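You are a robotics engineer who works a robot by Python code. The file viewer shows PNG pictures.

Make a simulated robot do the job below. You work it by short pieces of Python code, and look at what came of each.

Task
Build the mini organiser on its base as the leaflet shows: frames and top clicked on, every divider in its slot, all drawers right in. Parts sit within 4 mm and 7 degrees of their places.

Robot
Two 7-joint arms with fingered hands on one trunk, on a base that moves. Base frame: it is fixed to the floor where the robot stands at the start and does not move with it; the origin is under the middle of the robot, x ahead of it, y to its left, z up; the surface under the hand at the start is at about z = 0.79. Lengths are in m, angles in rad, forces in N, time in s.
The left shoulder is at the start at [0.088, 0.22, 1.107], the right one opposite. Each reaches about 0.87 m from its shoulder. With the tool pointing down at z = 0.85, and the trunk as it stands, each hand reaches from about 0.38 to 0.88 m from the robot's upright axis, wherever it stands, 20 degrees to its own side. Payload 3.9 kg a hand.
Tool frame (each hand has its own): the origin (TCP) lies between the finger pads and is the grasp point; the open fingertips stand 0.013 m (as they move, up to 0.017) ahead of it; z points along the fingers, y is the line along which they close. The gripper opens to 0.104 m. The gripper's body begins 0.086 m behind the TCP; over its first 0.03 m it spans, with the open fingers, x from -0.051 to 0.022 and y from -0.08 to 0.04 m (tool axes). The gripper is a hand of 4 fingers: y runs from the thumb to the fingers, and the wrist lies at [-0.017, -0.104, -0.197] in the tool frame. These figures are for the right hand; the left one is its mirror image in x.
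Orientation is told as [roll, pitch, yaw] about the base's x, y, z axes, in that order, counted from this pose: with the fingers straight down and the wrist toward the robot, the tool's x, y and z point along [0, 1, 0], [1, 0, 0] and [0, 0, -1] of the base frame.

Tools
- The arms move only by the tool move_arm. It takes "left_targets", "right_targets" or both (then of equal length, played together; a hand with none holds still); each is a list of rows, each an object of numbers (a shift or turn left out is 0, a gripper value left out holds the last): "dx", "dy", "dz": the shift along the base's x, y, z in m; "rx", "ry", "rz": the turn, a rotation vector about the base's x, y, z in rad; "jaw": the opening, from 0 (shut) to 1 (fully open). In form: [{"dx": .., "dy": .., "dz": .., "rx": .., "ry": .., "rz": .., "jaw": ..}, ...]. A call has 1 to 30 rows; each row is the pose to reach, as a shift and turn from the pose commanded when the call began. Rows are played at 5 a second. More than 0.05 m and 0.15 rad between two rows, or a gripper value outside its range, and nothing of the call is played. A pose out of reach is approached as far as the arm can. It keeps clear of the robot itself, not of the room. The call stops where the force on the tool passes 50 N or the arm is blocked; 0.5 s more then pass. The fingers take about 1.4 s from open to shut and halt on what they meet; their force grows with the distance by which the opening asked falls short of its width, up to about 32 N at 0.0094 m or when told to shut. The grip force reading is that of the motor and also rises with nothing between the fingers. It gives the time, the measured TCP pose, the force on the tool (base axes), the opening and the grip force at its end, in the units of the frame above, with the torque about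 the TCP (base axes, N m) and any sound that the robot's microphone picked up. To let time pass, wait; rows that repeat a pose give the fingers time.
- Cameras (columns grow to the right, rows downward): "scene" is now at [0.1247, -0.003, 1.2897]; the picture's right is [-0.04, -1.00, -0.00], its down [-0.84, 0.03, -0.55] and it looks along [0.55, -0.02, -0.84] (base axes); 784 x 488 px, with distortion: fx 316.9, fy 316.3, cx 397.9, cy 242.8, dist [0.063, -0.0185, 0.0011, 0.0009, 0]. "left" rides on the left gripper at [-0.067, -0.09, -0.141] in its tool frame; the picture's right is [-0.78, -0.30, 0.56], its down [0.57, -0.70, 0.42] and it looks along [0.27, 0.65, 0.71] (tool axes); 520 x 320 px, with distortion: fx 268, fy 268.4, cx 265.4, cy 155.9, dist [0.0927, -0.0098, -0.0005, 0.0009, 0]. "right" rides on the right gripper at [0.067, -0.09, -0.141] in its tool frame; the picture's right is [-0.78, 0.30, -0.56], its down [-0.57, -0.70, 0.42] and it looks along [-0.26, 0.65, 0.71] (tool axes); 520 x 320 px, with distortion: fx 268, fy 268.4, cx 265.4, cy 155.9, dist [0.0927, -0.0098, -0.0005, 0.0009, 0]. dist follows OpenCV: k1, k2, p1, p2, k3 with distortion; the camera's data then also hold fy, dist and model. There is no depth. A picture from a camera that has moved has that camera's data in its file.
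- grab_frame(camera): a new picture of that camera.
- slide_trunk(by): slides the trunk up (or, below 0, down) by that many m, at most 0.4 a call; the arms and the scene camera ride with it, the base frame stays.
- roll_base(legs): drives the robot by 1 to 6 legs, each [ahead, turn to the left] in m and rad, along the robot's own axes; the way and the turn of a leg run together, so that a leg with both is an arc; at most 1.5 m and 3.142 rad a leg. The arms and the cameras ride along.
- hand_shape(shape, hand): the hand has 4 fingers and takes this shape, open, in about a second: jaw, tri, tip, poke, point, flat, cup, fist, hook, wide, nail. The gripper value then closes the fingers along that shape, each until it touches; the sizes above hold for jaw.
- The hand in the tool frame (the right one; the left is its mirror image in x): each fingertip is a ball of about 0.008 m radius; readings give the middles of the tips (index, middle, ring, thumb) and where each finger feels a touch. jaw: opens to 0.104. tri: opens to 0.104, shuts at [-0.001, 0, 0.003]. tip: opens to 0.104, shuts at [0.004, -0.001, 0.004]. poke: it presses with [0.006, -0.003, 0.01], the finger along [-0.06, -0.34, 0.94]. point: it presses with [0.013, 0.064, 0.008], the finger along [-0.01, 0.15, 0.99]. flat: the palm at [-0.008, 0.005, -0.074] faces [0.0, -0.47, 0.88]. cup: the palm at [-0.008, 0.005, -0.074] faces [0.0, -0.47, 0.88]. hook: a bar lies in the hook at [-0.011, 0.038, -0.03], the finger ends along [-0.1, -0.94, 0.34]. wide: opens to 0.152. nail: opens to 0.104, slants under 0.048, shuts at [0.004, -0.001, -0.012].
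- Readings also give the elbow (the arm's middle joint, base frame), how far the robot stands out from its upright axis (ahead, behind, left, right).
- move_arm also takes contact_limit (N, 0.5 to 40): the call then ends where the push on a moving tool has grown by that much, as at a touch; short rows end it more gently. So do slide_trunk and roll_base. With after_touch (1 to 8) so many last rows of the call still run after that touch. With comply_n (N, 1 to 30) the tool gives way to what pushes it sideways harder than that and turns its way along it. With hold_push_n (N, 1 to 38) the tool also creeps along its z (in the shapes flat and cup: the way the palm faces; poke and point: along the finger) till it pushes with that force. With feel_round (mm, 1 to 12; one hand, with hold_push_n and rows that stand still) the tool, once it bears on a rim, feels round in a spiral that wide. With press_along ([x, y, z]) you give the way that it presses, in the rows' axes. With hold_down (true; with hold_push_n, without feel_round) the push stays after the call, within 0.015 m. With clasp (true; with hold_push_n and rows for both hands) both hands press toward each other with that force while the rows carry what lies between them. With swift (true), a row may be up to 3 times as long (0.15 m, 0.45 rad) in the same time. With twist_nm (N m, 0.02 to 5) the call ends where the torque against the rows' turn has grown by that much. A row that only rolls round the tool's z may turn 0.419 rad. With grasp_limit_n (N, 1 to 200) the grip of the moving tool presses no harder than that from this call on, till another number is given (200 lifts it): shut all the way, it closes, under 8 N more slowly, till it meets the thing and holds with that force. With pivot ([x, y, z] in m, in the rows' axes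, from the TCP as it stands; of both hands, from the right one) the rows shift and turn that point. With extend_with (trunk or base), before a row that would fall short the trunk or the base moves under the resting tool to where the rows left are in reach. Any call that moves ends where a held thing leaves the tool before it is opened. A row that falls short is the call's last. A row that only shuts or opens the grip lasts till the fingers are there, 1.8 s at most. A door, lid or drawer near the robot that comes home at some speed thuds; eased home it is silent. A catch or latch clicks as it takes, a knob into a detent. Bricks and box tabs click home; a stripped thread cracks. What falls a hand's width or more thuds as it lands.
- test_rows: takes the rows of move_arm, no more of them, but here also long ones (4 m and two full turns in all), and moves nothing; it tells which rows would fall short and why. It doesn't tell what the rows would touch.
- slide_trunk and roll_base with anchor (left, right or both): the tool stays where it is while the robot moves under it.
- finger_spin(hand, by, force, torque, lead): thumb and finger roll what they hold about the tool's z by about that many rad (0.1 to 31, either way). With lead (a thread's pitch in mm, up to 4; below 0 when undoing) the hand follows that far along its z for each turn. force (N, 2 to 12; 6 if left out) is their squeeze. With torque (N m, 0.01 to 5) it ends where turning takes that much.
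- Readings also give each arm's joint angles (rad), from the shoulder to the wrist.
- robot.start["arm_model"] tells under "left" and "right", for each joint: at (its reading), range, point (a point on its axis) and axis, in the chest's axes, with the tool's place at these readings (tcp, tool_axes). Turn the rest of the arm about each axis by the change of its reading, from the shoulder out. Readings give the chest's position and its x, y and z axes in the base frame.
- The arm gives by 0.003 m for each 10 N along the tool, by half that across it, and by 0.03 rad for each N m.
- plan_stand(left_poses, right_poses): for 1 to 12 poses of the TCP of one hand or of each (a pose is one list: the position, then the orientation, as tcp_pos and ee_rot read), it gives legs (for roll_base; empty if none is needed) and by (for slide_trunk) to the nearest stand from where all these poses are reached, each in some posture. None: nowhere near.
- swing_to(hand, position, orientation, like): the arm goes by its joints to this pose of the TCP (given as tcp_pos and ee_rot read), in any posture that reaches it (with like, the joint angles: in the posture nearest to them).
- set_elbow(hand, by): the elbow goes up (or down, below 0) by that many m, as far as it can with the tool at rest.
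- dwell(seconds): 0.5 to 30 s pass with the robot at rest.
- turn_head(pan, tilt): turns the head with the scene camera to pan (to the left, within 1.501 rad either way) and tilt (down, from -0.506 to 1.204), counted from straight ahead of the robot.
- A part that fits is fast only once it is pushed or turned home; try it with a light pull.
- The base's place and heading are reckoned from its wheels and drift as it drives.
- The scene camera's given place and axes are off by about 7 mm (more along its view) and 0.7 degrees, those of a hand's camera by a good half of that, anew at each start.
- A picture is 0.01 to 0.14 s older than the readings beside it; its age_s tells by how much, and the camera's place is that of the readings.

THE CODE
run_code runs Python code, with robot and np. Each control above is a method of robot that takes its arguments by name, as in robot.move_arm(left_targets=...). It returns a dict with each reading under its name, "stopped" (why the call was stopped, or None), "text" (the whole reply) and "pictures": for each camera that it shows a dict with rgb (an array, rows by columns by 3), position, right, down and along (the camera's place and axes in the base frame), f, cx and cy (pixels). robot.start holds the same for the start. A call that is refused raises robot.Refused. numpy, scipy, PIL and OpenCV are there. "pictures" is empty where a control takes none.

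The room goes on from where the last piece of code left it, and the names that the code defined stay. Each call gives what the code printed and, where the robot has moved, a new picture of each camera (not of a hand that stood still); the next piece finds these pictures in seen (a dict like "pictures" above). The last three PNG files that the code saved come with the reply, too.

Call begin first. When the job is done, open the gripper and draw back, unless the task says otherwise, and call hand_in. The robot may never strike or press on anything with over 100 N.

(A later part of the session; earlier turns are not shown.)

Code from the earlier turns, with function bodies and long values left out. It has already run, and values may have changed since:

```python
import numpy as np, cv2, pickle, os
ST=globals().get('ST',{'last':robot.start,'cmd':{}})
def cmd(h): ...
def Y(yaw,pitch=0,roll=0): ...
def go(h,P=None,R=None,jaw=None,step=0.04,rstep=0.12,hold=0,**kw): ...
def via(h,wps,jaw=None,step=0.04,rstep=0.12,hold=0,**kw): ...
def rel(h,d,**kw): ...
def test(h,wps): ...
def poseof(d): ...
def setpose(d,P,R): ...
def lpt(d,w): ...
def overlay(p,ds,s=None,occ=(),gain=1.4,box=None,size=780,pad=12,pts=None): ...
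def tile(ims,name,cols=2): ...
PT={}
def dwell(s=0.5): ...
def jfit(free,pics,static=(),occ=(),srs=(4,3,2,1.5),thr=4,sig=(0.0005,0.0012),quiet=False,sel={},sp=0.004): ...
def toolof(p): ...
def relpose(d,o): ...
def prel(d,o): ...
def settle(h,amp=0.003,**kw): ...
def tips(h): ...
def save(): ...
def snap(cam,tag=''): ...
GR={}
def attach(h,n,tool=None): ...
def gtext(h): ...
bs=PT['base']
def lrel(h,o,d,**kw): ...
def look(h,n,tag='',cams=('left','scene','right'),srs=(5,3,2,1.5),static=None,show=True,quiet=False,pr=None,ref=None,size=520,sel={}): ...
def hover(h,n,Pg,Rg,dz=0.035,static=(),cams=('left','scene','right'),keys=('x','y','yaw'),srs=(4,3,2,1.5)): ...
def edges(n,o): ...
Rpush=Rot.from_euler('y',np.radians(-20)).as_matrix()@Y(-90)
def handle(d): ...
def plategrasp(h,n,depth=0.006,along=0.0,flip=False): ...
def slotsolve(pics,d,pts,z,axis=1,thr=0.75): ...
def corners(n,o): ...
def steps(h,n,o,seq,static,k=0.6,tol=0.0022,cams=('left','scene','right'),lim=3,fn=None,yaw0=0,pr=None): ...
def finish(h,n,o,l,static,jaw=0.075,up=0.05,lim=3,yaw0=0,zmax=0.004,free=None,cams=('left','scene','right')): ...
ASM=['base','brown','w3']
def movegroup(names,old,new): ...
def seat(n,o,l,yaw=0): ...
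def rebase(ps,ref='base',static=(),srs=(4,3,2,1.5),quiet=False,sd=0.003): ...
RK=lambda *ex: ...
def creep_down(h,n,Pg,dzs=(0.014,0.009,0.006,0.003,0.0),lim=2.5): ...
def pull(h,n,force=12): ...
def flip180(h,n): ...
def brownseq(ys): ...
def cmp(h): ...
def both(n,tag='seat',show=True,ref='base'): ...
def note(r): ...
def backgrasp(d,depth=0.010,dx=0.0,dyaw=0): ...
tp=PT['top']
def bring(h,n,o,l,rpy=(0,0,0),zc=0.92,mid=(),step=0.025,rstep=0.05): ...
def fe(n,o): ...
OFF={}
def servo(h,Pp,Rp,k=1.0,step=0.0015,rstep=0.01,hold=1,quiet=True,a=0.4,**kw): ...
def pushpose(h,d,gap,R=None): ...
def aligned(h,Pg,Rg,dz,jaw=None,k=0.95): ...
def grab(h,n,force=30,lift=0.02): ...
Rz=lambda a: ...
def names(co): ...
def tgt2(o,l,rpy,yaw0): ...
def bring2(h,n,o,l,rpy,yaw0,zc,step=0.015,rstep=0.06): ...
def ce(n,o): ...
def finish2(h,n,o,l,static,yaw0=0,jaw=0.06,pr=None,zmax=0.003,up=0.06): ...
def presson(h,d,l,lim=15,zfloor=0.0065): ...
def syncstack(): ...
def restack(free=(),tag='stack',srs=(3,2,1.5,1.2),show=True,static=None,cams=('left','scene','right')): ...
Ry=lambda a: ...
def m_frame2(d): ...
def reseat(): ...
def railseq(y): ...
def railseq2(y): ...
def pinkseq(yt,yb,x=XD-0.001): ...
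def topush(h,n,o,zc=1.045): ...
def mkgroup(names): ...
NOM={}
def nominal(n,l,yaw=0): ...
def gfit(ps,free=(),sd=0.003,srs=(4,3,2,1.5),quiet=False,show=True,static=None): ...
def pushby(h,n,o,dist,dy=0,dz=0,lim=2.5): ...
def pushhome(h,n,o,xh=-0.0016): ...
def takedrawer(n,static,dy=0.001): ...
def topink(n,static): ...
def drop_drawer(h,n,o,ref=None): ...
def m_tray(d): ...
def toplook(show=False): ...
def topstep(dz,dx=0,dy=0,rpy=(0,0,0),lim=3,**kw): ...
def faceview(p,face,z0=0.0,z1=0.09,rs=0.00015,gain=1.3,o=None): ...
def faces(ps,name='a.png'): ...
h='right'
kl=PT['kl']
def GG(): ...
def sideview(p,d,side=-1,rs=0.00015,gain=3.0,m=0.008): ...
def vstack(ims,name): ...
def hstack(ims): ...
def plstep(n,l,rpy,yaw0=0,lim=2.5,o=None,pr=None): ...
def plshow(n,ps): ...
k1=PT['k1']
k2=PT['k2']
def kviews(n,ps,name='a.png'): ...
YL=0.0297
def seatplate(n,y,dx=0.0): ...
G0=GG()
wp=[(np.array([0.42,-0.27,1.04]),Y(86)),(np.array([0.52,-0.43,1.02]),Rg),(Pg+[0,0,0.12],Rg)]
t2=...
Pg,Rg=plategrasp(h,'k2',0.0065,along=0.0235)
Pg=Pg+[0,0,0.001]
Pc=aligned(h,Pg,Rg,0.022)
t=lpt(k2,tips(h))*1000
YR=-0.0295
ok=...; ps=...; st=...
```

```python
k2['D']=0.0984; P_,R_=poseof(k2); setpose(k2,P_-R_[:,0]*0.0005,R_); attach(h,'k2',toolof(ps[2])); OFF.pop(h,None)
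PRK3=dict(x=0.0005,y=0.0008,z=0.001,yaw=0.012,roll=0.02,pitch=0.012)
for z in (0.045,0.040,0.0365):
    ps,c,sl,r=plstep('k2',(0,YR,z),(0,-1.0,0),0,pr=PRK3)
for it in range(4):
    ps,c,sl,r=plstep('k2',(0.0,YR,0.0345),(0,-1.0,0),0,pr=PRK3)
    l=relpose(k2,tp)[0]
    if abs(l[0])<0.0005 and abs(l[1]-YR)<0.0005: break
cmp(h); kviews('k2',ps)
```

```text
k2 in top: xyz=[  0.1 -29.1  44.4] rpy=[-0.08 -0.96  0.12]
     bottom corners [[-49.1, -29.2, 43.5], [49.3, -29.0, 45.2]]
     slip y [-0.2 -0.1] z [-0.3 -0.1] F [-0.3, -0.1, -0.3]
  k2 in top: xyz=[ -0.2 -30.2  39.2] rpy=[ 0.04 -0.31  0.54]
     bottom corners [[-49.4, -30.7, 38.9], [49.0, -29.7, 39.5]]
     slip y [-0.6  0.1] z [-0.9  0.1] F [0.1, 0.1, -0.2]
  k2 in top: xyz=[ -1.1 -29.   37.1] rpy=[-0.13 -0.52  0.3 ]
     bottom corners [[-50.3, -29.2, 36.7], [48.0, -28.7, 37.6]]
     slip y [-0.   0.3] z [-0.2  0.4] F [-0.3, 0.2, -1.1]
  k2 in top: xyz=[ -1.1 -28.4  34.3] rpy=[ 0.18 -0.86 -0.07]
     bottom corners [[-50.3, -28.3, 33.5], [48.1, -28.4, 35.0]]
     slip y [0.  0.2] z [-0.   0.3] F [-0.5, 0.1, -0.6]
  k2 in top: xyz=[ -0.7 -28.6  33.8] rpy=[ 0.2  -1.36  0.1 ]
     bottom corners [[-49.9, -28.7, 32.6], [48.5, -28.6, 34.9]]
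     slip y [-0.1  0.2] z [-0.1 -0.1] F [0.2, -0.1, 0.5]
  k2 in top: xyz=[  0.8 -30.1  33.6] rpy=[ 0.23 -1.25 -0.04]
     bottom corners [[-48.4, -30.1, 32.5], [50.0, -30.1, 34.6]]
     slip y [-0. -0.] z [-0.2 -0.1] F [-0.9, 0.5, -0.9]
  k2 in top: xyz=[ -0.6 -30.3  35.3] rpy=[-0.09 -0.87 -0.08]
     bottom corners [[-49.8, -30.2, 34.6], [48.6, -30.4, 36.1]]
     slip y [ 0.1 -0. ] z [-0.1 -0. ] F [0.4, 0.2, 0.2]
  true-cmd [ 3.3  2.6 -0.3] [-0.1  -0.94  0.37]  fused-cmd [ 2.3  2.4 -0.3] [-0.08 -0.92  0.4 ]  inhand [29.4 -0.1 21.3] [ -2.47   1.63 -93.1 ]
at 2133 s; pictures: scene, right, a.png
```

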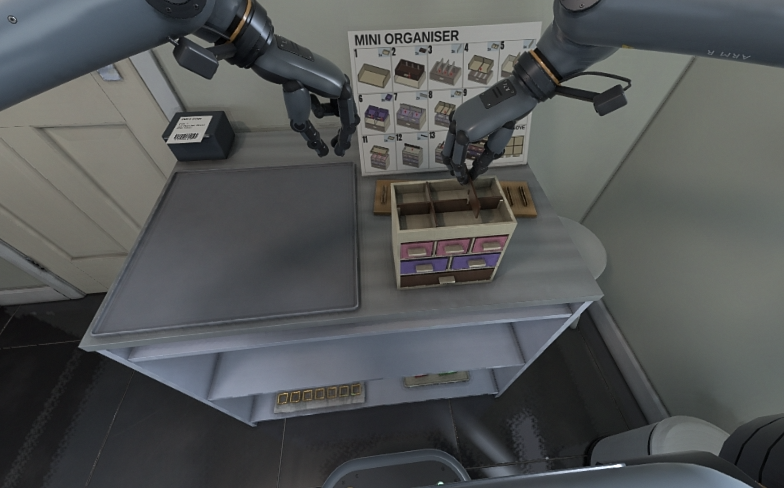

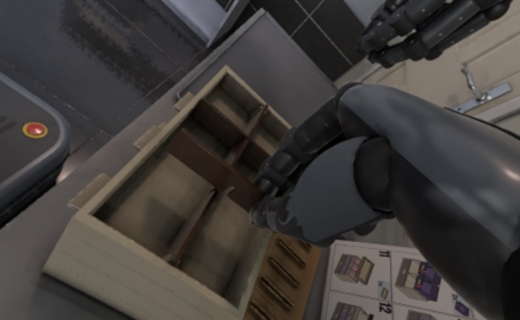

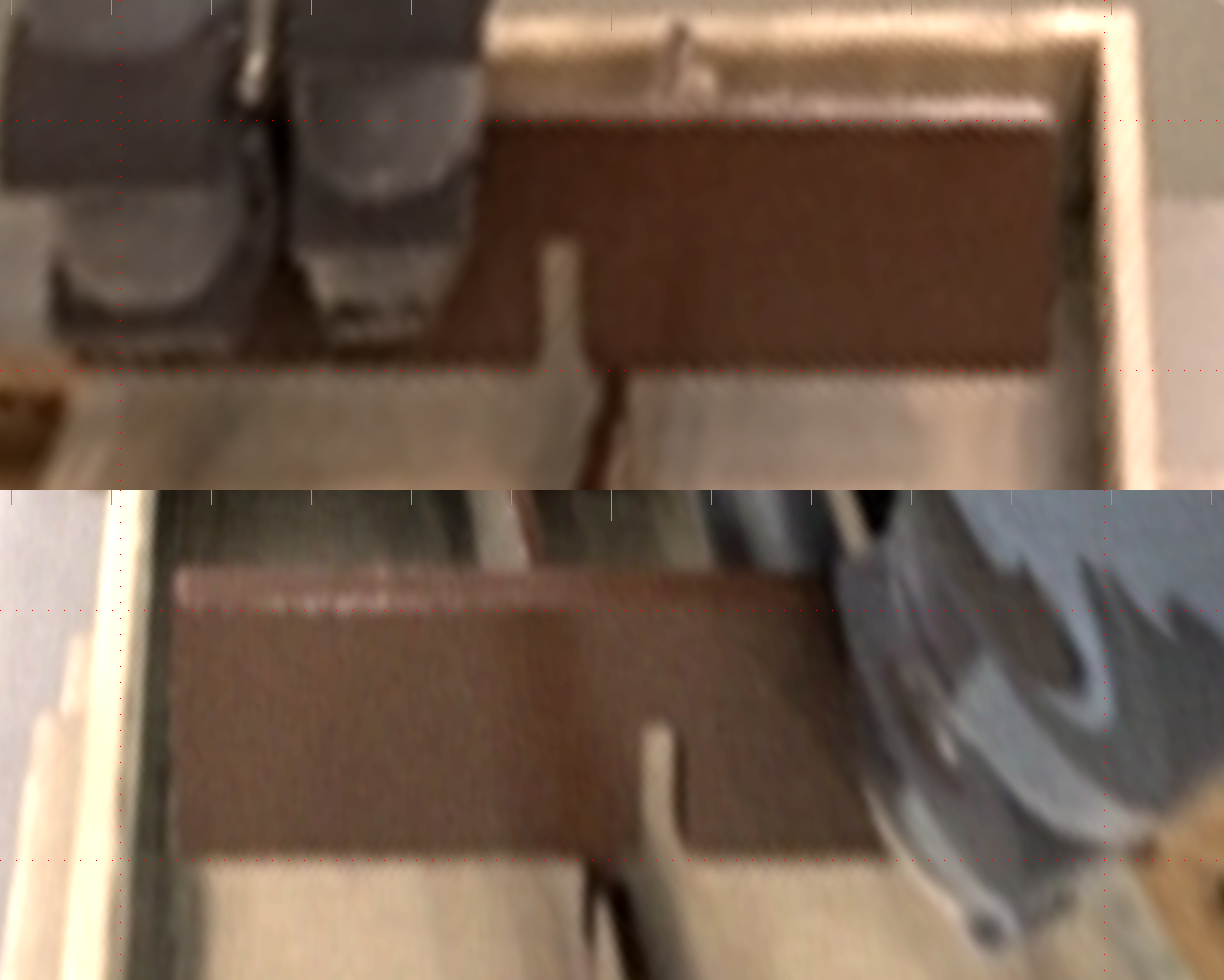

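```python
P_,R_=poseof(k2); setpose(k2,P_+R_[:,0]*0.0051,R_); attach(h,'k2',toolof(ps[2])); XH=GR[h][1][0]; print(XH)
def kstep(n,l,rpy,lim=2.5):
    g0=GR[h]; d=PT[n]
    r=servo(h,*tgt2(tp,l,rpy,0),contact_limit=lim,hold=2)
    ps=look(h,n,static=st,ref=tp,show=False,quiet=True,srs=(2.5,2,1.5),pr=PRK3)
    P_,R_=poseof(d); setpose(d,P_+R_[:,0]*(GR[h][1][0]-XH),R_); attach(h,n,toolof(ps[2])); prel(d,tp)
    e=np.array([[-d['D']/2,0,0],[d['D']/2,0,0]]); slip=((e@GR[h][2].T+GR[h][1])-(e@g0[2].T+g0[1]))*1000
    print('     slip y',slip[:,1].round(1),'z',slip[:,2].round(1),'F',ST['last'][h+'_ft_force'])
    return ps,slip,r
for it in range(3):
    ps,sl,r=kstep('k2',(0.0,YR,0.035),(0,-1.0,0))
    l=relpose(k2,tp)[0]
    if abs(l[0])<0.0005 and abs(l[1]-YR)<0.0006: break
cmp(h); kviews('k2',ps)
```

```text
0.024275907531718315
  k2 in top: xyz=[ -0.2 -29.7  34.9] rpy=[-0.15 -0.9  -0.15]
  k2 in top: xyz=[ -0.1 -29.7  34.9] rpy=[-0.15 -0.9  -0.15]
     slip y [0.2 0.1] z [0.4 0.2] F [0.2, 0.3, 0.3]
  true-cmd [ 3.   2.7 -0.7] [-0.11 -0.79  0.29]  fused-cmd [ 3.   2.4 -0.3] [-0.12 -0.81  0.31]  inhand [24.3 -0.2 21.7] [ -2.57   1.54 -93.17]
at 2134 s; pictures: scene, right, a.png
```

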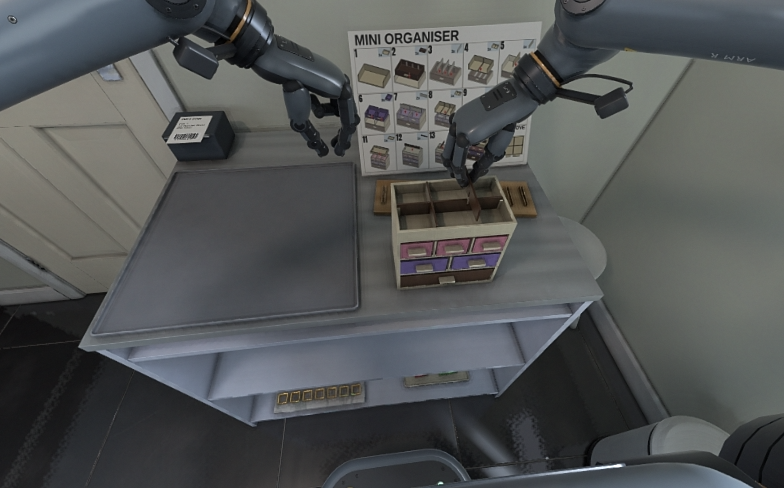

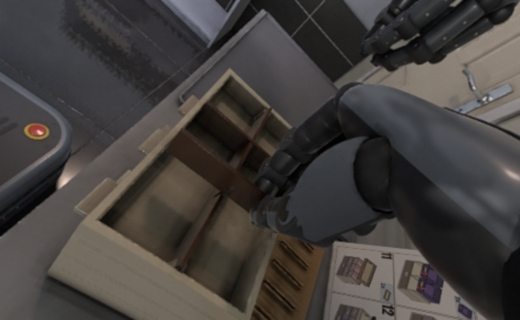

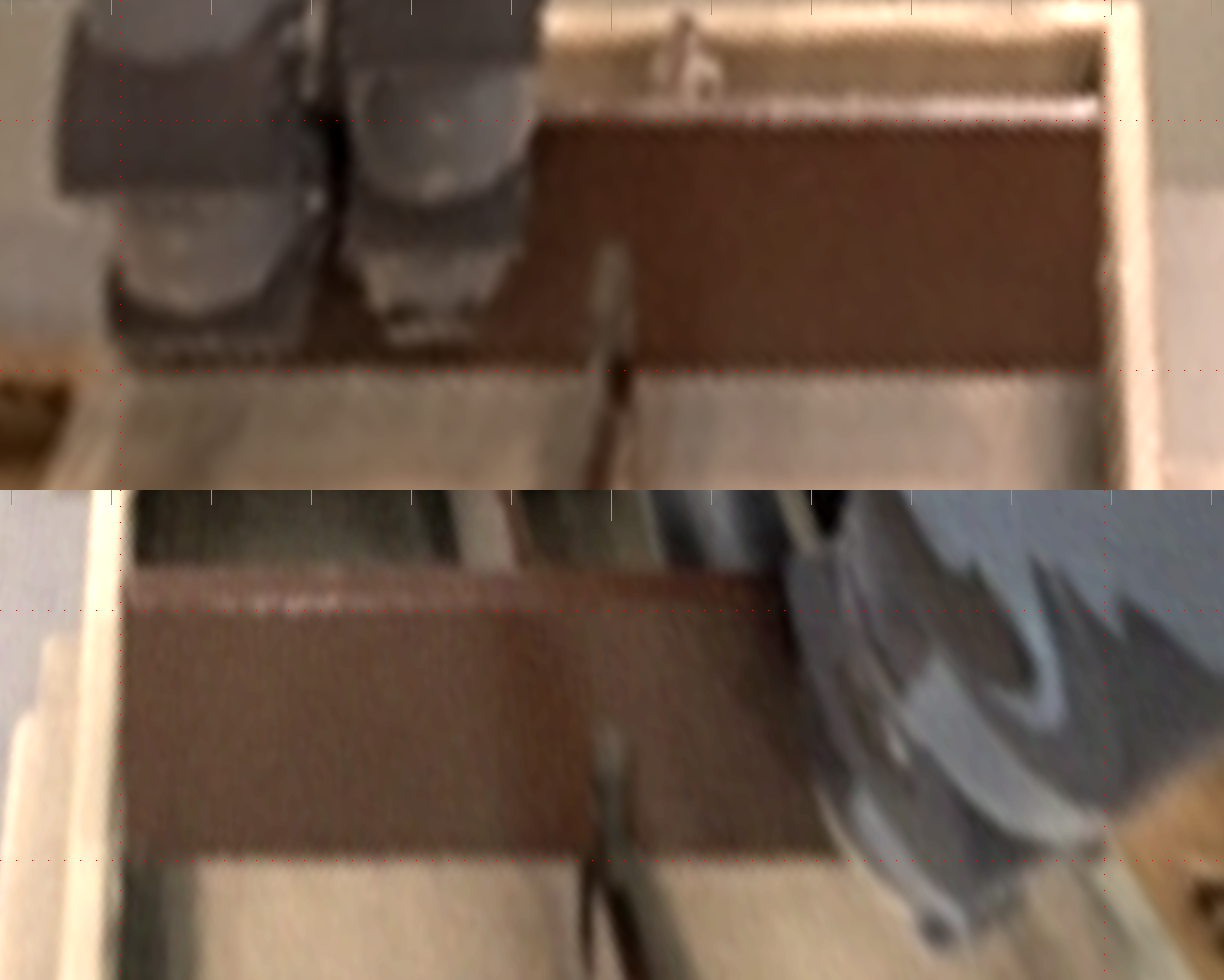

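```python
for z,p_ in ((0.031,-1.0),(0.0285,-1.0),(0.026,-0.6)):
    ps,sl,r=kstep('k2',(0.0,YR,z),(0,p_,0))
    if abs(sl[:,2]).max()>1.0 or r['stopped']: break
cmp(h); kviews('k2',ps)
```

```text
k2 in top: xyz=[ -0.6 -29.6  31. ] rpy=[ 0.01 -0.91 -0.12]
  k2 in top: xyz=[ -0.3 -29.6  31. ] rpy=[ 0.01 -0.91 -0.12]
     slip y [-0.1 -0.1] z [-0.3 -0.2] F [0.1, -0.3, -0.4]
  k2 in top: xyz=[ -0.1 -30.1  28.4] rpy=[ 0.   -0.88 -0.21]
  k2 in top: xyz=[ -0.  -30.1  28.4] rpy=[ 0.   -0.88 -0.21]
     slip y [-0.1 -0.3] z [-0.  -0.1] F [0.1, 0.2, 0.3]
  k2 in top: xyz=[ -0.4 -30.3  27. ] rpy=[-0.08 -0.85  0.2 ]
  k2 in top: xyz=[  0.1 -30.3  27. ] rpy=[-0.08 -0.85  0.2 ]
     slip y [ 0.  -0.1] z [-0.1  0.1] F [0.1, -0.4, -0.6]
  true-cmd [2.9 2.  0.2] [-0.13 -1.19  0.49]  fused-cmd [2.2 1.  0.2] [-0.15 -1.16  0.5 ]  inhand [24.3 -0.5 21.3] [ -2.5    1.63 -93.31]
at 2137 s; pictures: scene, right, a.png
```

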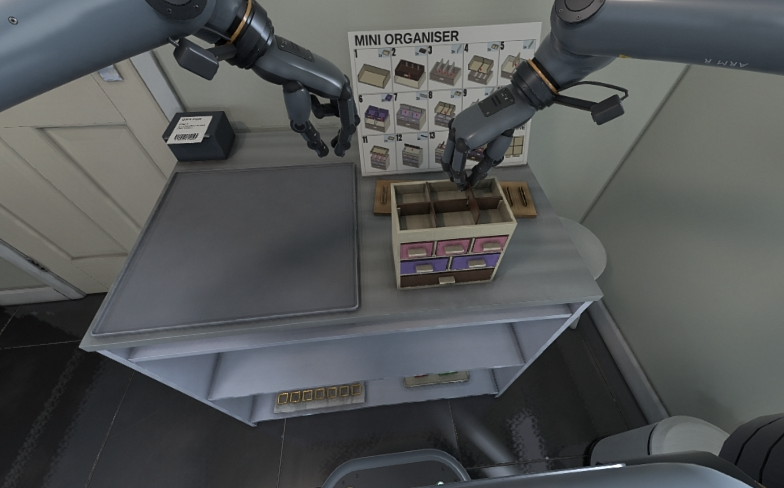

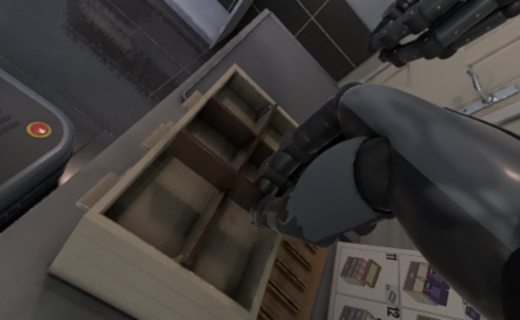

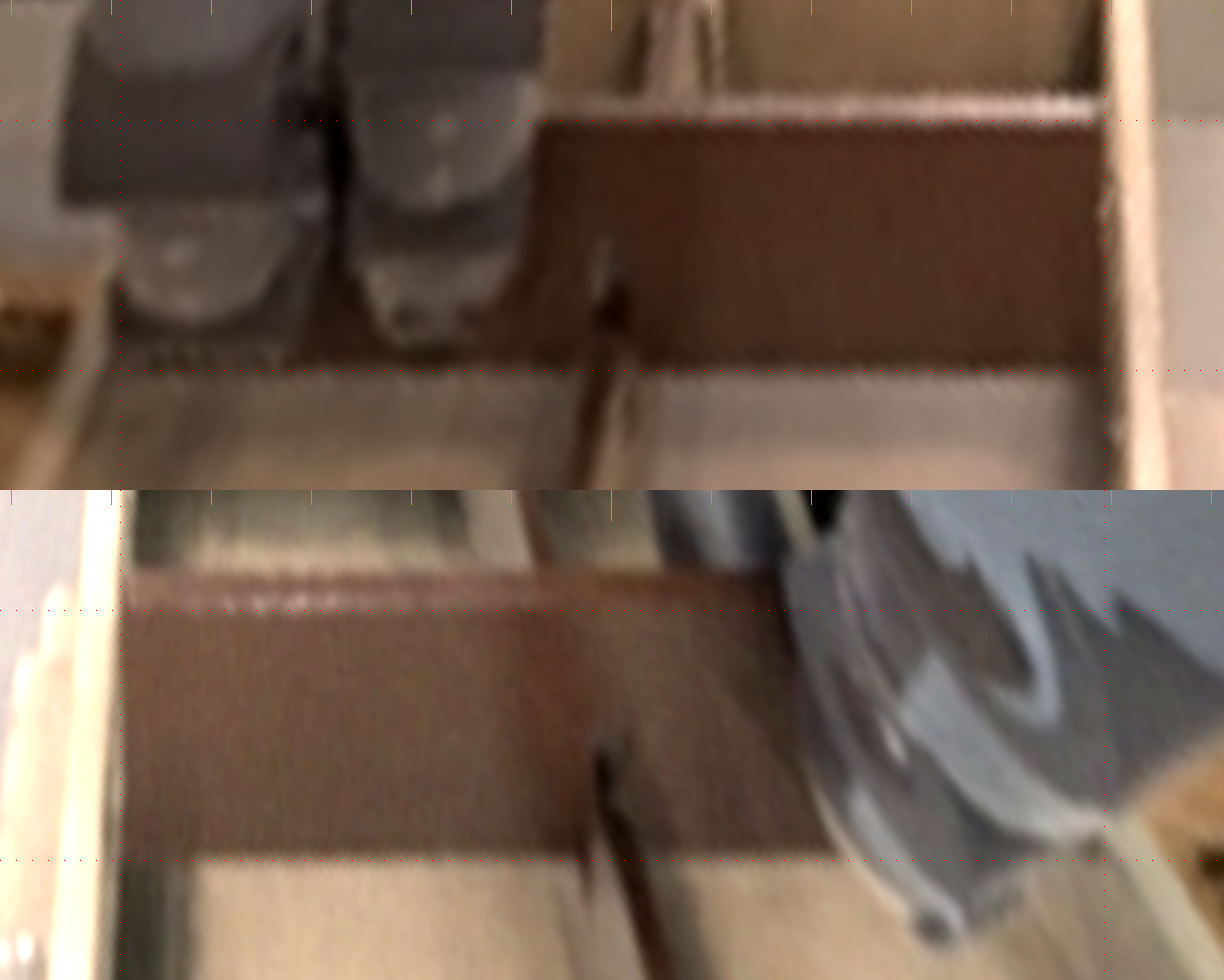

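```python
ps,sl,r=kstep('k2',(0.0,YR,0.024),(0,-0.2,0))
if abs(sl[:,2]).max()<1.0 and not r['stopped']:
    for it in range(4):
        ps,sl,r=kstep('k2',(0.0,YR,0.022),(0,0,0))
        if abs(relpose(k2,tp)[0][1]-YR)<0.0004: break
    for z in (0.0185,0.016):
        ps,sl,r=kstep('k2',(0.0,YR,z),(0,0,0))
        if abs(sl[:,2]).max()>0.9 or r['stopped']: break
cmp(h); kviews('k2',ps)
```

```text
k2 in top: xyz=[  0.4 -28.9  24.5] rpy=[-0.21 -0.34  0.28]
  k2 in top: xyz=[  0.2 -28.9  24.5] rpy=[-0.21 -0.34  0.28]
     slip y [-0.1  0. ] z [0.1 0. ] F [0.5, 0.1, 1.0]
  k2 in top: xyz=[  0.3 -29.1  22.1] rpy=[-0.16  0.19 -0.05]
  k2 in top: xyz=[  0.2 -29.1  22.1] rpy=[-0.16  0.19 -0.05]
     slip y [-0.2  0.1] z [0.1 0.1] F [0.7, -0.1, 0.1]
  k2 in top: xyz=[ -1.4 -28.7  21.4] rpy=[-0.13 -0.13 -0.47]
  k2 in top: xyz=[ -0.7 -28.7  21.4] rpy=[-0.13 -0.13 -0.47]
     slip y [ 0.7 -0. ] z [0.5 0. ] F [-0.9, 0.3, -0.2]
  k2 in top: xyz=[ -0.6 -29.4  21.9] rpy=[ 0.51 -0.43 -0.19]
  k2 in top: xyz=[ -0.5 -29.4  21.9] rpy=[ 0.51 -0.43 -0.19]
     slip y [ 0.2 -0. ] z [ 0.3 -0.2] F [0.3, 0.5, -0.6]
  k2 in top: xyz=[ -0.2 -29.4  18. ] rpy=[ 0.22  0.09 -0.32]
  k2 in top: xyz=[ -0.1 -29.4  18. ] rpy=[ 0.22  0.09 -0.32]
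     slip y [ 0.  -0.3] z [-0.1 -0.3] F [-0.7, -0.7, 0.0]
  k2 in top: xyz=[ -1.9 -29.4  16.5] rpy=[0.29 0.06 0.04]
  k2 in top: xyz=[ -0.8 -29.4  16.5] rpy=[0.29 0.06 0.04]
     slip y [ 0.  -0.2] z [-0.1 -0.1] F [0.4, -0.4, -0.7]
  true-cmd [ 1.9  3.3 -0.3] [ 0.05 -0.8   0.39]  fused-cmd [ 0.6  2.5 -0.1] [ 0.01 -0.74  0.42]  inhand [24.3 -0.4 21.5] [ -2.23   0.91 -93.92]
at 2143 s; pictures: scene, right, a.png
```

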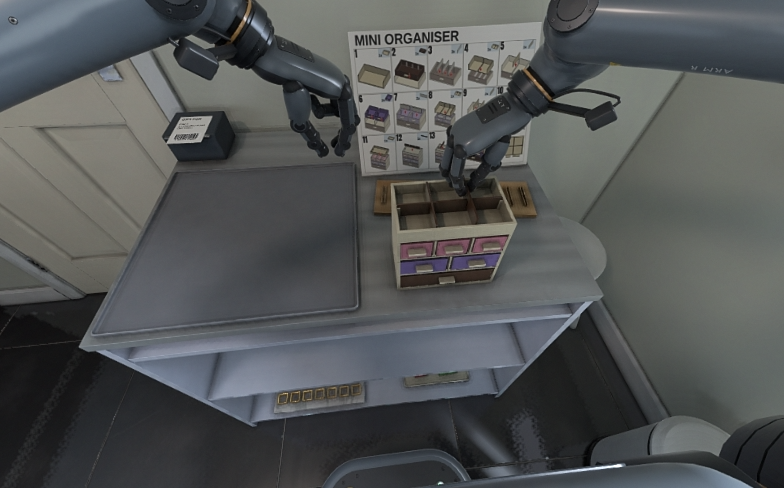

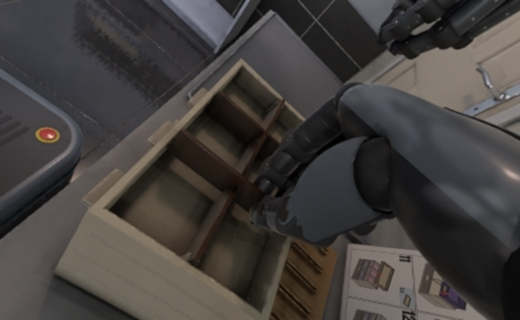

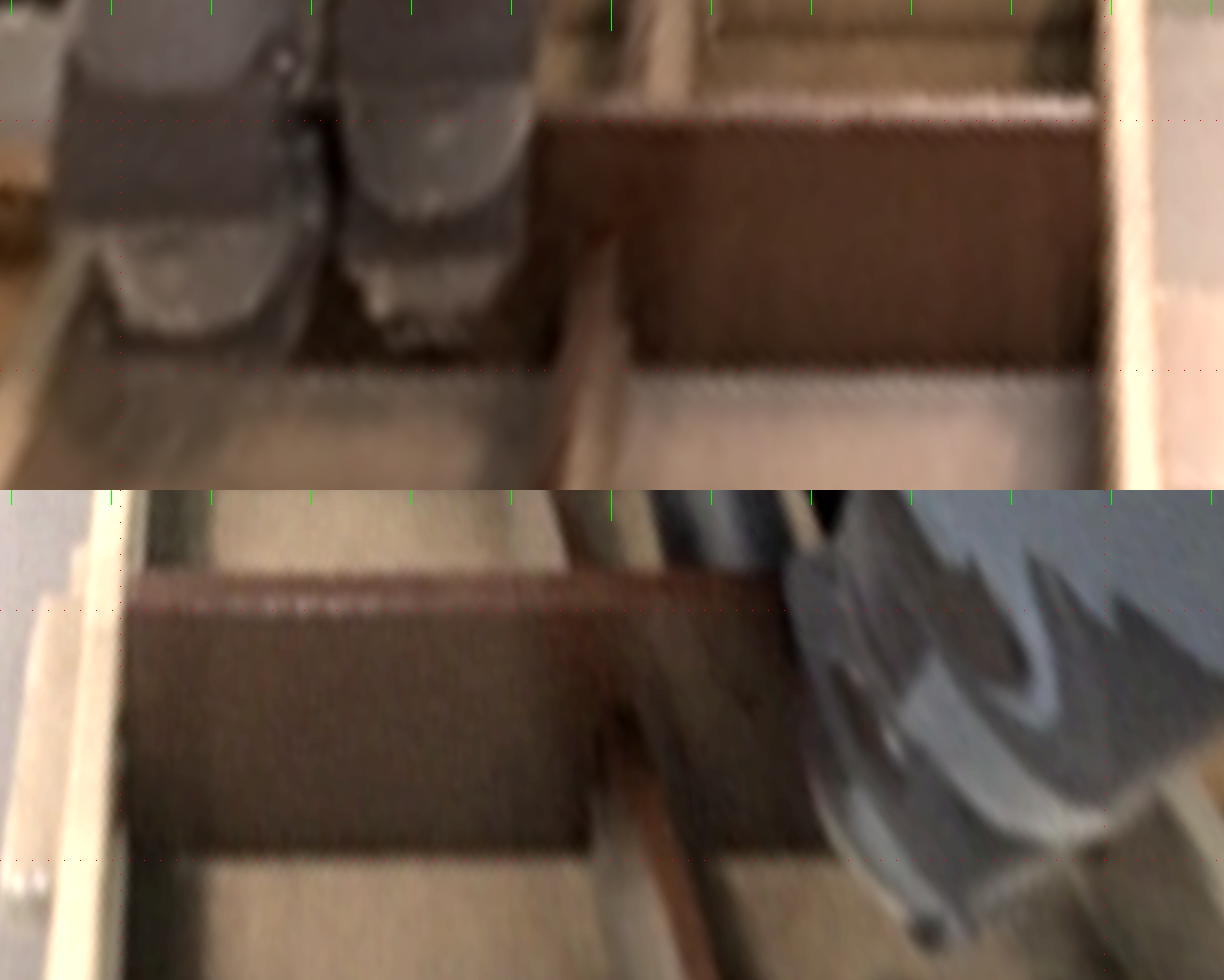

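```python
good=True
for z in (0.0125,0.0095):
    ps,sl,r=kstep('k2',(-0.0002,YR,z),(0,0,0),lim=3); print('    ',gtext(h).split('|')[-1])
    if abs(sl[:,2]).max()>1.2 or r['stopped']: good=False; break
if good: ps=seatplate('k2',YR,dx=0.0)
else: plshow('k2',ps)
```

```text
k2 in top: xyz=[ -1.4 -29.2  12.4] rpy=[-0.16  0.01 -0.01]
  k2 in top: xyz=[ -0.9 -29.2  12.4] rpy=[-0.16  0.01 -0.01]
     slip y [0.2 0.1] z [0.3 0.3] F [0.6, 0.1, -0.3]
      right_touch: [[0.008, 0.0019, 0.0034], [-0.0107, -0.0005, 0.0025], -, [-0.0002, -0.0017, 0.0022]]
  k2 in top: xyz=[ -0.7 -29.4   9.2] rpy=[-0.32  0.04 -0.01]
  k2 in top: xyz=[ -0.9 -29.4   9.2] rpy=[-0.32  0.04 -0.01]
     slip y [-0.2 -0.3] z [-0.2 -0.2] F [0.4, 0.4, 0.0]
      right_touch: [[0.0078, 0.0016, 0.0033], [-0.0113, -0.0007, 0.0038], -, [-0.0012, -0.0024, 0.0025]]
right t=2147 P=[ 0.3737 -0.2748  0.9579] rpy=[-1.  -2.  94.1] err=[1.5 2.6 0.8] rerr=[-0.3 -0.8  0.4] F=[0.1, -0.5, -0.5] T=[0.0, -0.02, 0.0] gap=0.0 grip=11.7
right_finger_gap: 0.0077 | right_grip_force: 0.1 | right_fingertips: [[0.0075, 0.0122, 0.0028], [-0.0115, 0.0114, 0.0043], [-0.0303, -0.0076, -0.0536], [-0.0008, -0.0134, 0.0034]]
right_finger_gap: 0.0077 | right_grip_force: 0.1 | right_fingertips: [[0.0075, 0.0122, 0.0028], [-0.0115, 0.0114, 0.0043], [-0.0303, -0.0076, -0.0536], [-0.0008, -0.0134, 0.0034]]
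  G x=350.2(0.4) y=-246.3(0.4) yaw=0.09(0.08) n [510, 1461, 354]
  med 0.3 pic shifts [[0.0, -0.2, -0.0], [0.1, 0.1, 0.3], [0.0, -0.0, 0.3]]
  k2 x=349.8(0.6) y=-275.5(0.4) z=935.4(0.3) yaw=0.32(0.36) roll=0.89(1.05) pitch=-0.03(0.52) n [82, 62, 66]
  kl x=350.1(0.2) y=-246.1(0.7) z=934.8(0.6) pitch=0.01(0.39) n [113, 130, 112]
  med 0.28 pic shifts [[0.0, -0.1, -0.0], [0.1, 0.1, 0.4], [-0.0, -0.0, 0.3]]
  k2 in top: xyz=[ -0.4 -29.3   7.7] rpy=[ 0.89 -0.03  0.23]
     bottom corners [[-49.6, -29.5, 7.7], [48.8, -29.1, 7.7]]
  kl in top: xyz=[-0.   0.2  7.1] rpy=[ 0.    0.01 90.  ]
at 2153 s; pictures: scene, right, a.png
```

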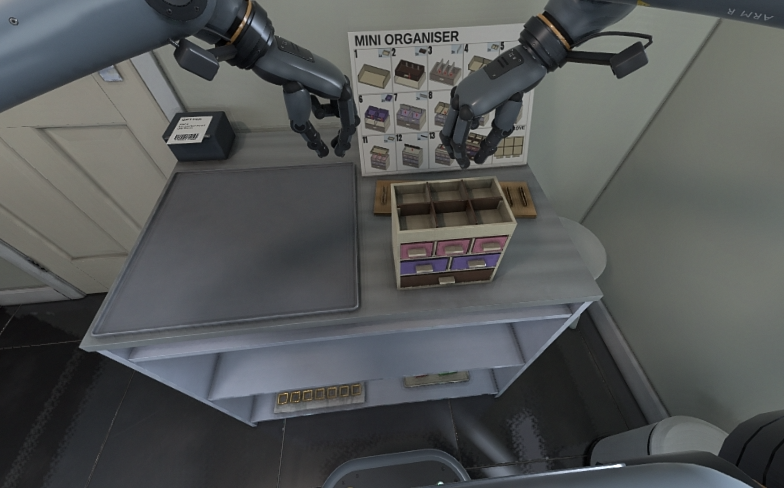

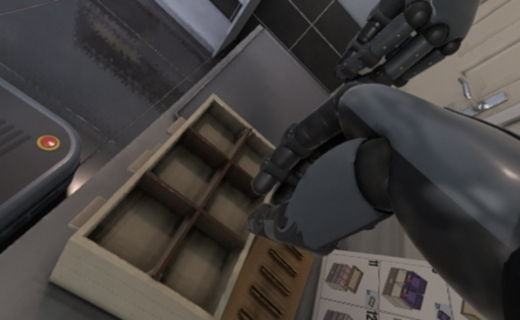

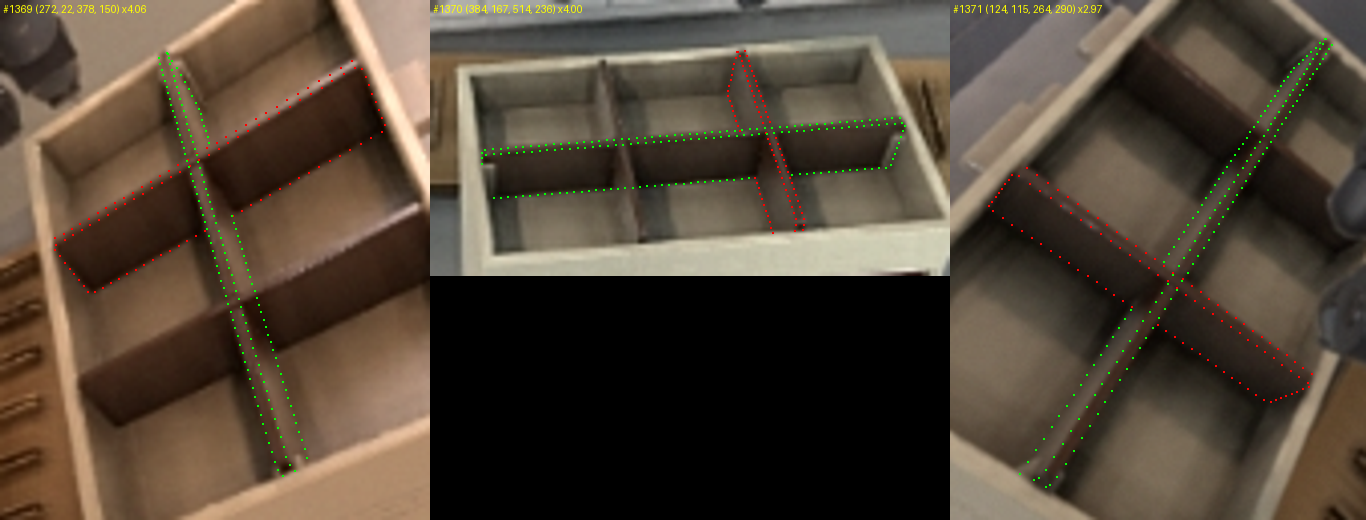

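```python
ASM.append('k2'); setpose(k2,*tgt2(tp,(0,-0.0295,0.0074),(0,0,0),0)); setpose(kl,*tgt2(tp,(0,0,0.0074),(0,0,0),90)); save()
wp=[(np.array([0.38,-0.33,1.05]),Y(90)),(np.array([0.35,-0.47,1.02]),Y(88)),(np.array([0.33,-0.47,0.99]),Y(88))]
t=test('right',wp); print(t[:200])
if t.startswith('every'): via('right',wp,step=0.02,rstep=0.07,quiet=True); settle('right',0.002)
wp=[(np.array([0.36,-0.03,1.04]),Y(-75)),(np.array([0.33,-0.02,0.99]),Y(-75))]
t=test('left',wp); print(t[:200])
if t.startswith('every'): via('left',wp,step=0.02,rstep=0.07,quiet=True); settle('left',0.002)
dwell()
ps=[snap(c,'final') for c in ('left','scene','right')]
gfit(ps,sd=0.001,show=False)
DR=['brown','purA','purB','pink1','pink2','pink3']
Gs=mkgroup(['base']+[n for n in NOM if n not in DR])
for it in range(2):
    jfit([(PT[n],dict(x=0.003,y=0.001,yaw=0.01)) for n in DR],ps,static=[Gs],occ=[Gs]+[PT[n] for n in DR],srs=(3,2,1.5),quiet=True)
for n in DR:
    l=relpose(PT[n],bs)[0]; print(n,(l*1000).round(1),'front face x',round((l[0]-PT[n]['D']/2)*1000,1),'gap to back wall',round(50-(l[0]+PT[n]['D']/2)*1000,1),'yaw',round(np.degrees(PT[n]['yaw']-bs['yaw']),2))
tile([overlay(p,[PT[n] for n in DR],occ=[Gs]+[PT[n] for n in DR],size=780) for p in ps],'a.png',2)
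```

```text
every row is in reach
right fingertips at the last pose, as now bent (base frame): [[0.325, -0.455, 0.987], [0.344, -0.456, 0.986], [0.361, -0.475, 1.044], [0.332, -0.48, 0.987]]
every row is in reach
left fingertips at the last pose, as now bent (base frame): [[0.325, -0.034, 0.985], [0.343, -0.029, 0.986], [0.356, -0.007, 1.044], [0.327, -0.01, 0.986]]
  G x=350.0(0.4) y=-245.9(0.4) yaw=0.04(0.08) n [874, 1463, 751]
  med 0.35 pic shifts [[-0.0, -0.2, 0.0], [-0.1, 0.2, 0.3], [-0.0, 0.0, 0.1]]
brown [-2.7  0.7  6.8] front face x -54.0 gap to back wall 1.5 yaw -0.12
purA [-4.5 45.1 53. ] front face x -55.7 gap to back wall 3.2 yaw -0.24
purB [ -3.4 -45.4  53. ] front face x -54.7 gap to back wall 2.2 yaw -0.08
pink1 [ -2.3 -59.9  99. ] front face x -53.5 gap to back wall 1.0 yaw 0.07
pink2 [-2.6  0.2 99. ] front face x -53.8 gap to back wall 1.3 yaw -0.09
pink3 [-2.6 59.5 99. ] front face x -53.9 gap to back wall 1.4 yaw -0.04
at 2164 s; pictures: scene, right, left, a.png
```

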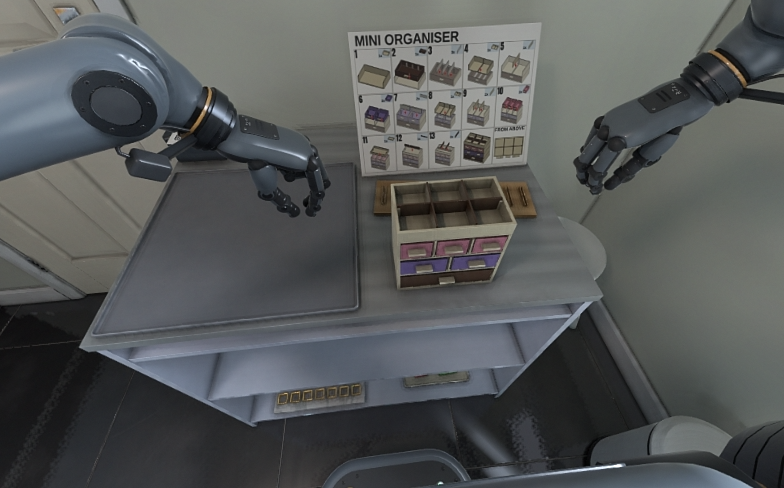

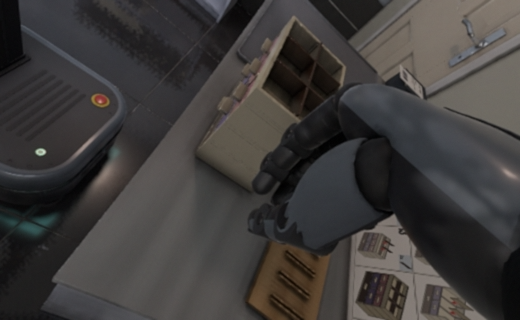

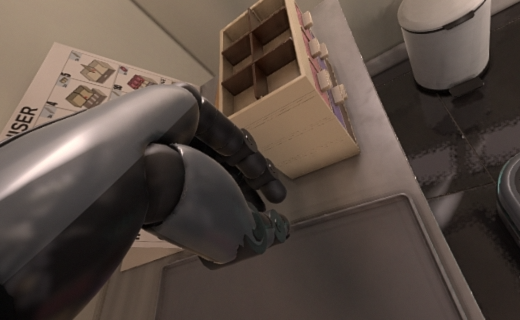

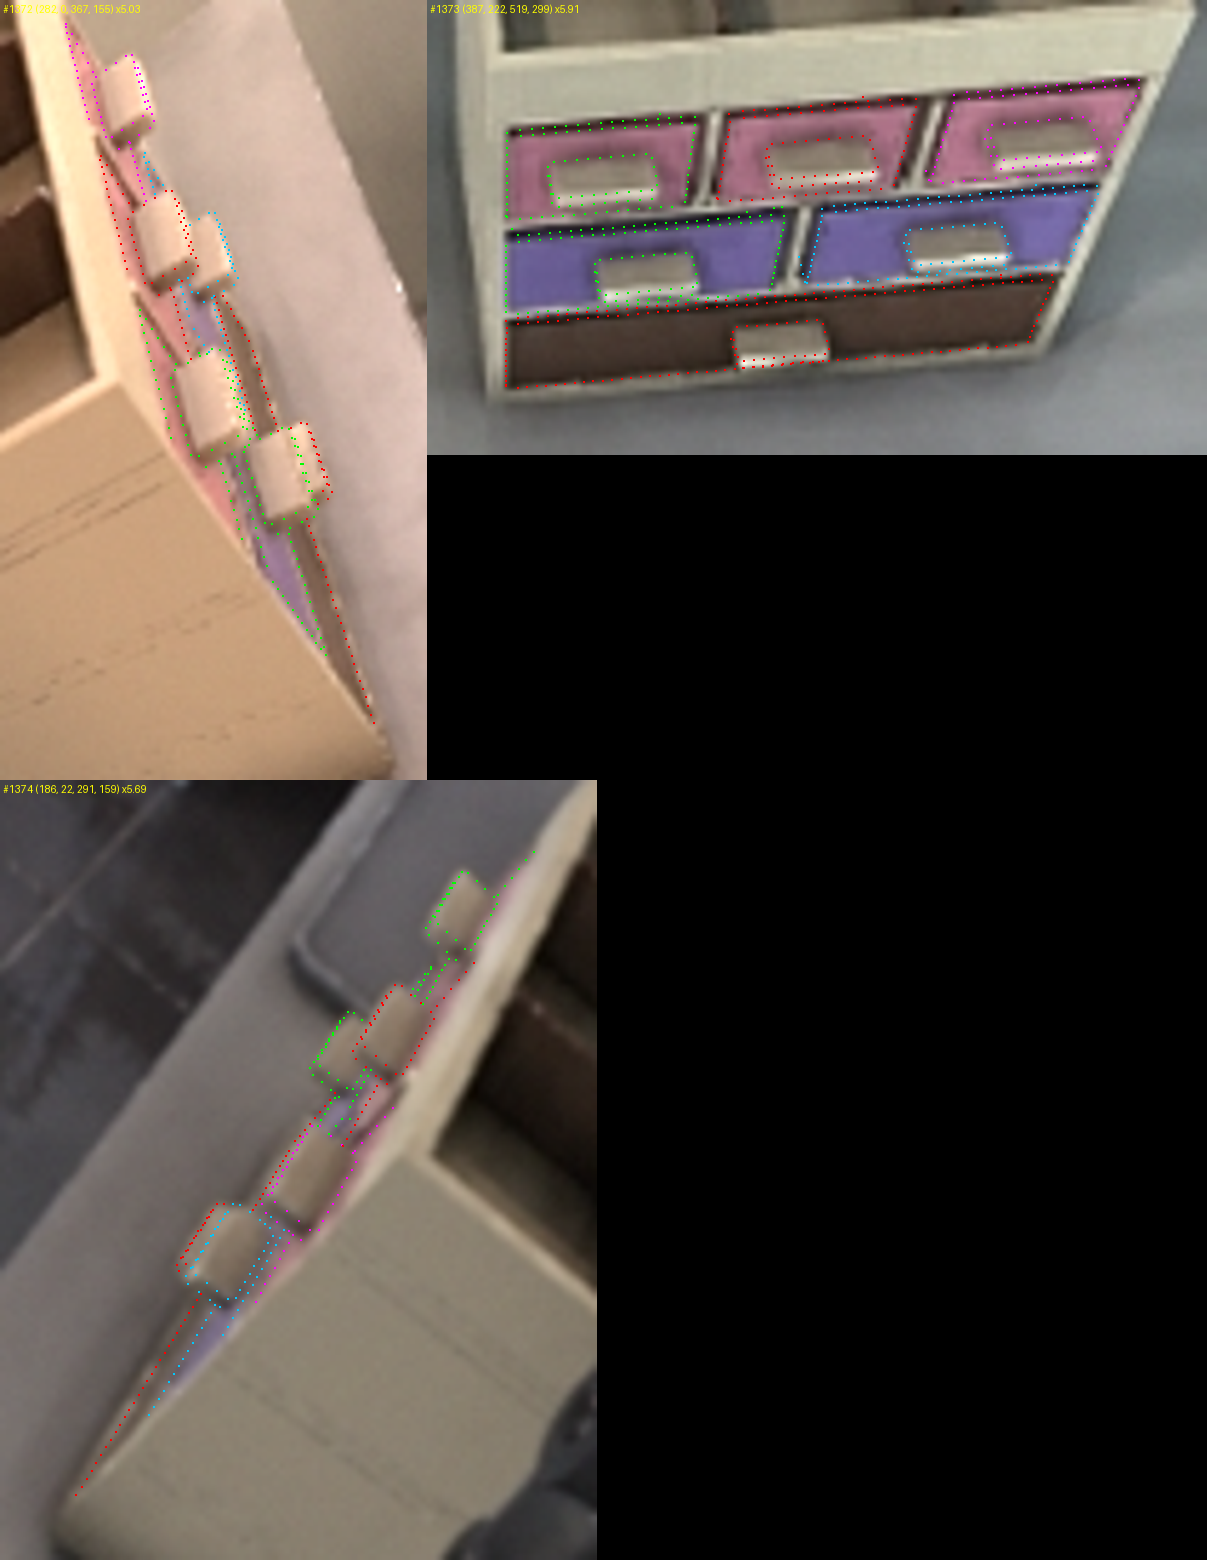

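```python
h='left'
print(Rpush.round(3))
for tilt in (30,35,40):
    Rt_=Ry(-(tilt-20))@Rpush
    out=[]
    Pa,Rq=pushpose(h,PT['purA'],0.022,Rt_); Pb,_=pushpose(h,PT['purA'],-0.003,Rt_); Pc_,_=pushpose(h,PT['purB'],0.022,Rt_); Pd,_=pushpose(h,PT['purB'],-0.003,Rt_)
    wp=[(np.array([0.27,-0.04,1.0]),Y(-80)),(np.array([0.235,-0.10,0.98]),Rq),(Pa+[-0.015,0,0.05],Rq),(Pa,Rq),(Pb,Rq),(Pa,Rq),(Pc_,Rq),(Pd,Rq)]
    print(tilt,Rq[:,2].round(2),Pa.round(3),test(h,wp)[:260])
```

```text
[[ 0.94   0.     0.342]
 [ 0.    -1.     0.   ]
 [ 0.342  0.    -0.94 ]]
30 [ 0.5  -0.   -0.87] [ 0.24  -0.191  0.865] left hand would fall short: row 2, 3, 4, 5, 6, 7, 8 (row 2: joint 1, 4, 5 at its end (1 is at the shoulder); short by 0.04 m and 0.297 rad; another posture of the arm reaches the last pose; with extend_with the robot looks for a place from which the rows are i
35 [ 0.57 -0.   -0.82] [ 0.241 -0.191  0.864] left hand would fall short: row 2, 3, 4, 5, 6, 7, 8 (row 2: joint 1, 3, 4, 5 at its end (1 is at the shoulder); short by 0.044 m and 0.384 rad; another posture of the arm reaches the last pose; with extend_with the robot looks for a place from which the rows a
40 [ 0.64 -0.   -0.77] [ 0.241 -0.191  0.863] left hand would fall short: row 2, 3, 4, 5, 6, 7, 8, 9 (row 2: joint 1, 3, 4, 5 at its end (1 is at the shoulder); short by 0.011 m and 0.105 rad; another posture of the arm reaches the last pose; with extend_with the robot looks for a place from which the row
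at 2164 s; pictures: scene
```

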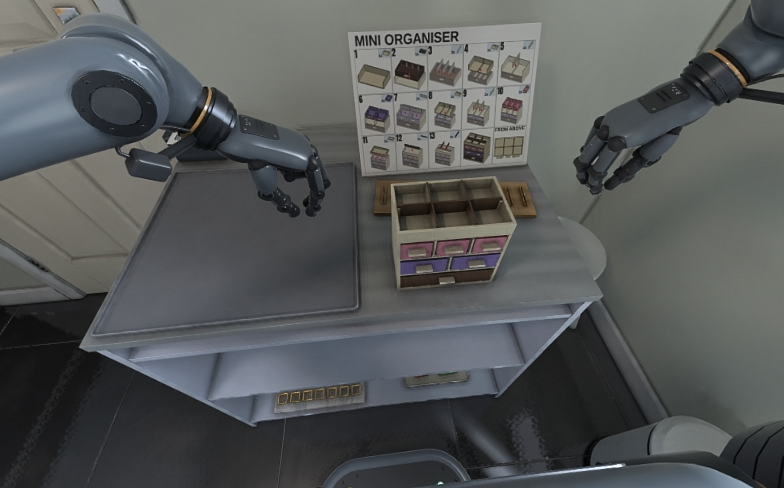

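```python
c0={k:(cmd(k)[0].copy(),cmd(k)[1].copy()) for k in ('left','right')}; m0={k:np.array(ST['last'][k+'_tcp_pos']) for k in c0}
r=robot.slide_trunk(by=0.14); note(r); print(r['stopped'],[l for l in r['text'].split('\n') if 'tcp_pos' in l or 'chest pos' in l])
for k in c0: ST['cmd'][k]=(c0[k][0]+[0,0,r[k+'_tcp_pos'][2]-m0[k][2]],c0[k][1]); print(k,cmd(k)[0])
dwell()
for tilt in (30,35):
    Rt_=Ry(-(tilt-20))@Rpush
    Pa,Rq=pushpose(h,PT['purA'],0.022,Rt_); Pb,_=pushpose(h,PT['purA'],-0.003,Rt_); Pc_,_=pushpose(h,PT['purB'],0.022,Rt_); Pd,_=pushpose(h,PT['purB'],-0.003,Rt_)
    wp=[(np.array([0.29,-0.03,1.0]),Y(-80)),(np.array([0.24,-0.06,0.95]),Rq),(Pa+[-0.015,0,0.04],Rq),(Pa,Rq),(Pb,Rq),(Pa,Rq),(Pc_,Rq),(Pd,Rq)]
    print(tilt,Pa.round(3),test(h,wp)[:260])
```

```text
None ['left_tcp_pos: [0.3308, -0.0224, 1.1279]', 'right_tcp_pos: [0.3331, -0.4673, 1.1303]', 'chest position: [-0.1307, -0.1197, 1.2463]']
left [ 0.33  -0.02   1.129]
right [ 0.33   -0.47    1.1296]
30 [ 0.24  -0.191  0.865] every row is in reach
left fingertips at the last pose, as now bent (base frame): [[0.262, -0.294, 0.857], [0.278, -0.294, 0.867], [0.265, -0.277, 0.926], [0.268, -0.272, 0.862]]
35 [ 0.241 -0.191  0.864] every row is in reach
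left fingertips at the last pose, as now bent (base frame): [[0.263, -0.294, 0.856], [0.278, -0.294, 0.867], [0.26, -0.276, 0.925], [0.269, -0.272, 0.861]]
at 2166 s; pictures: scene, right, left
```

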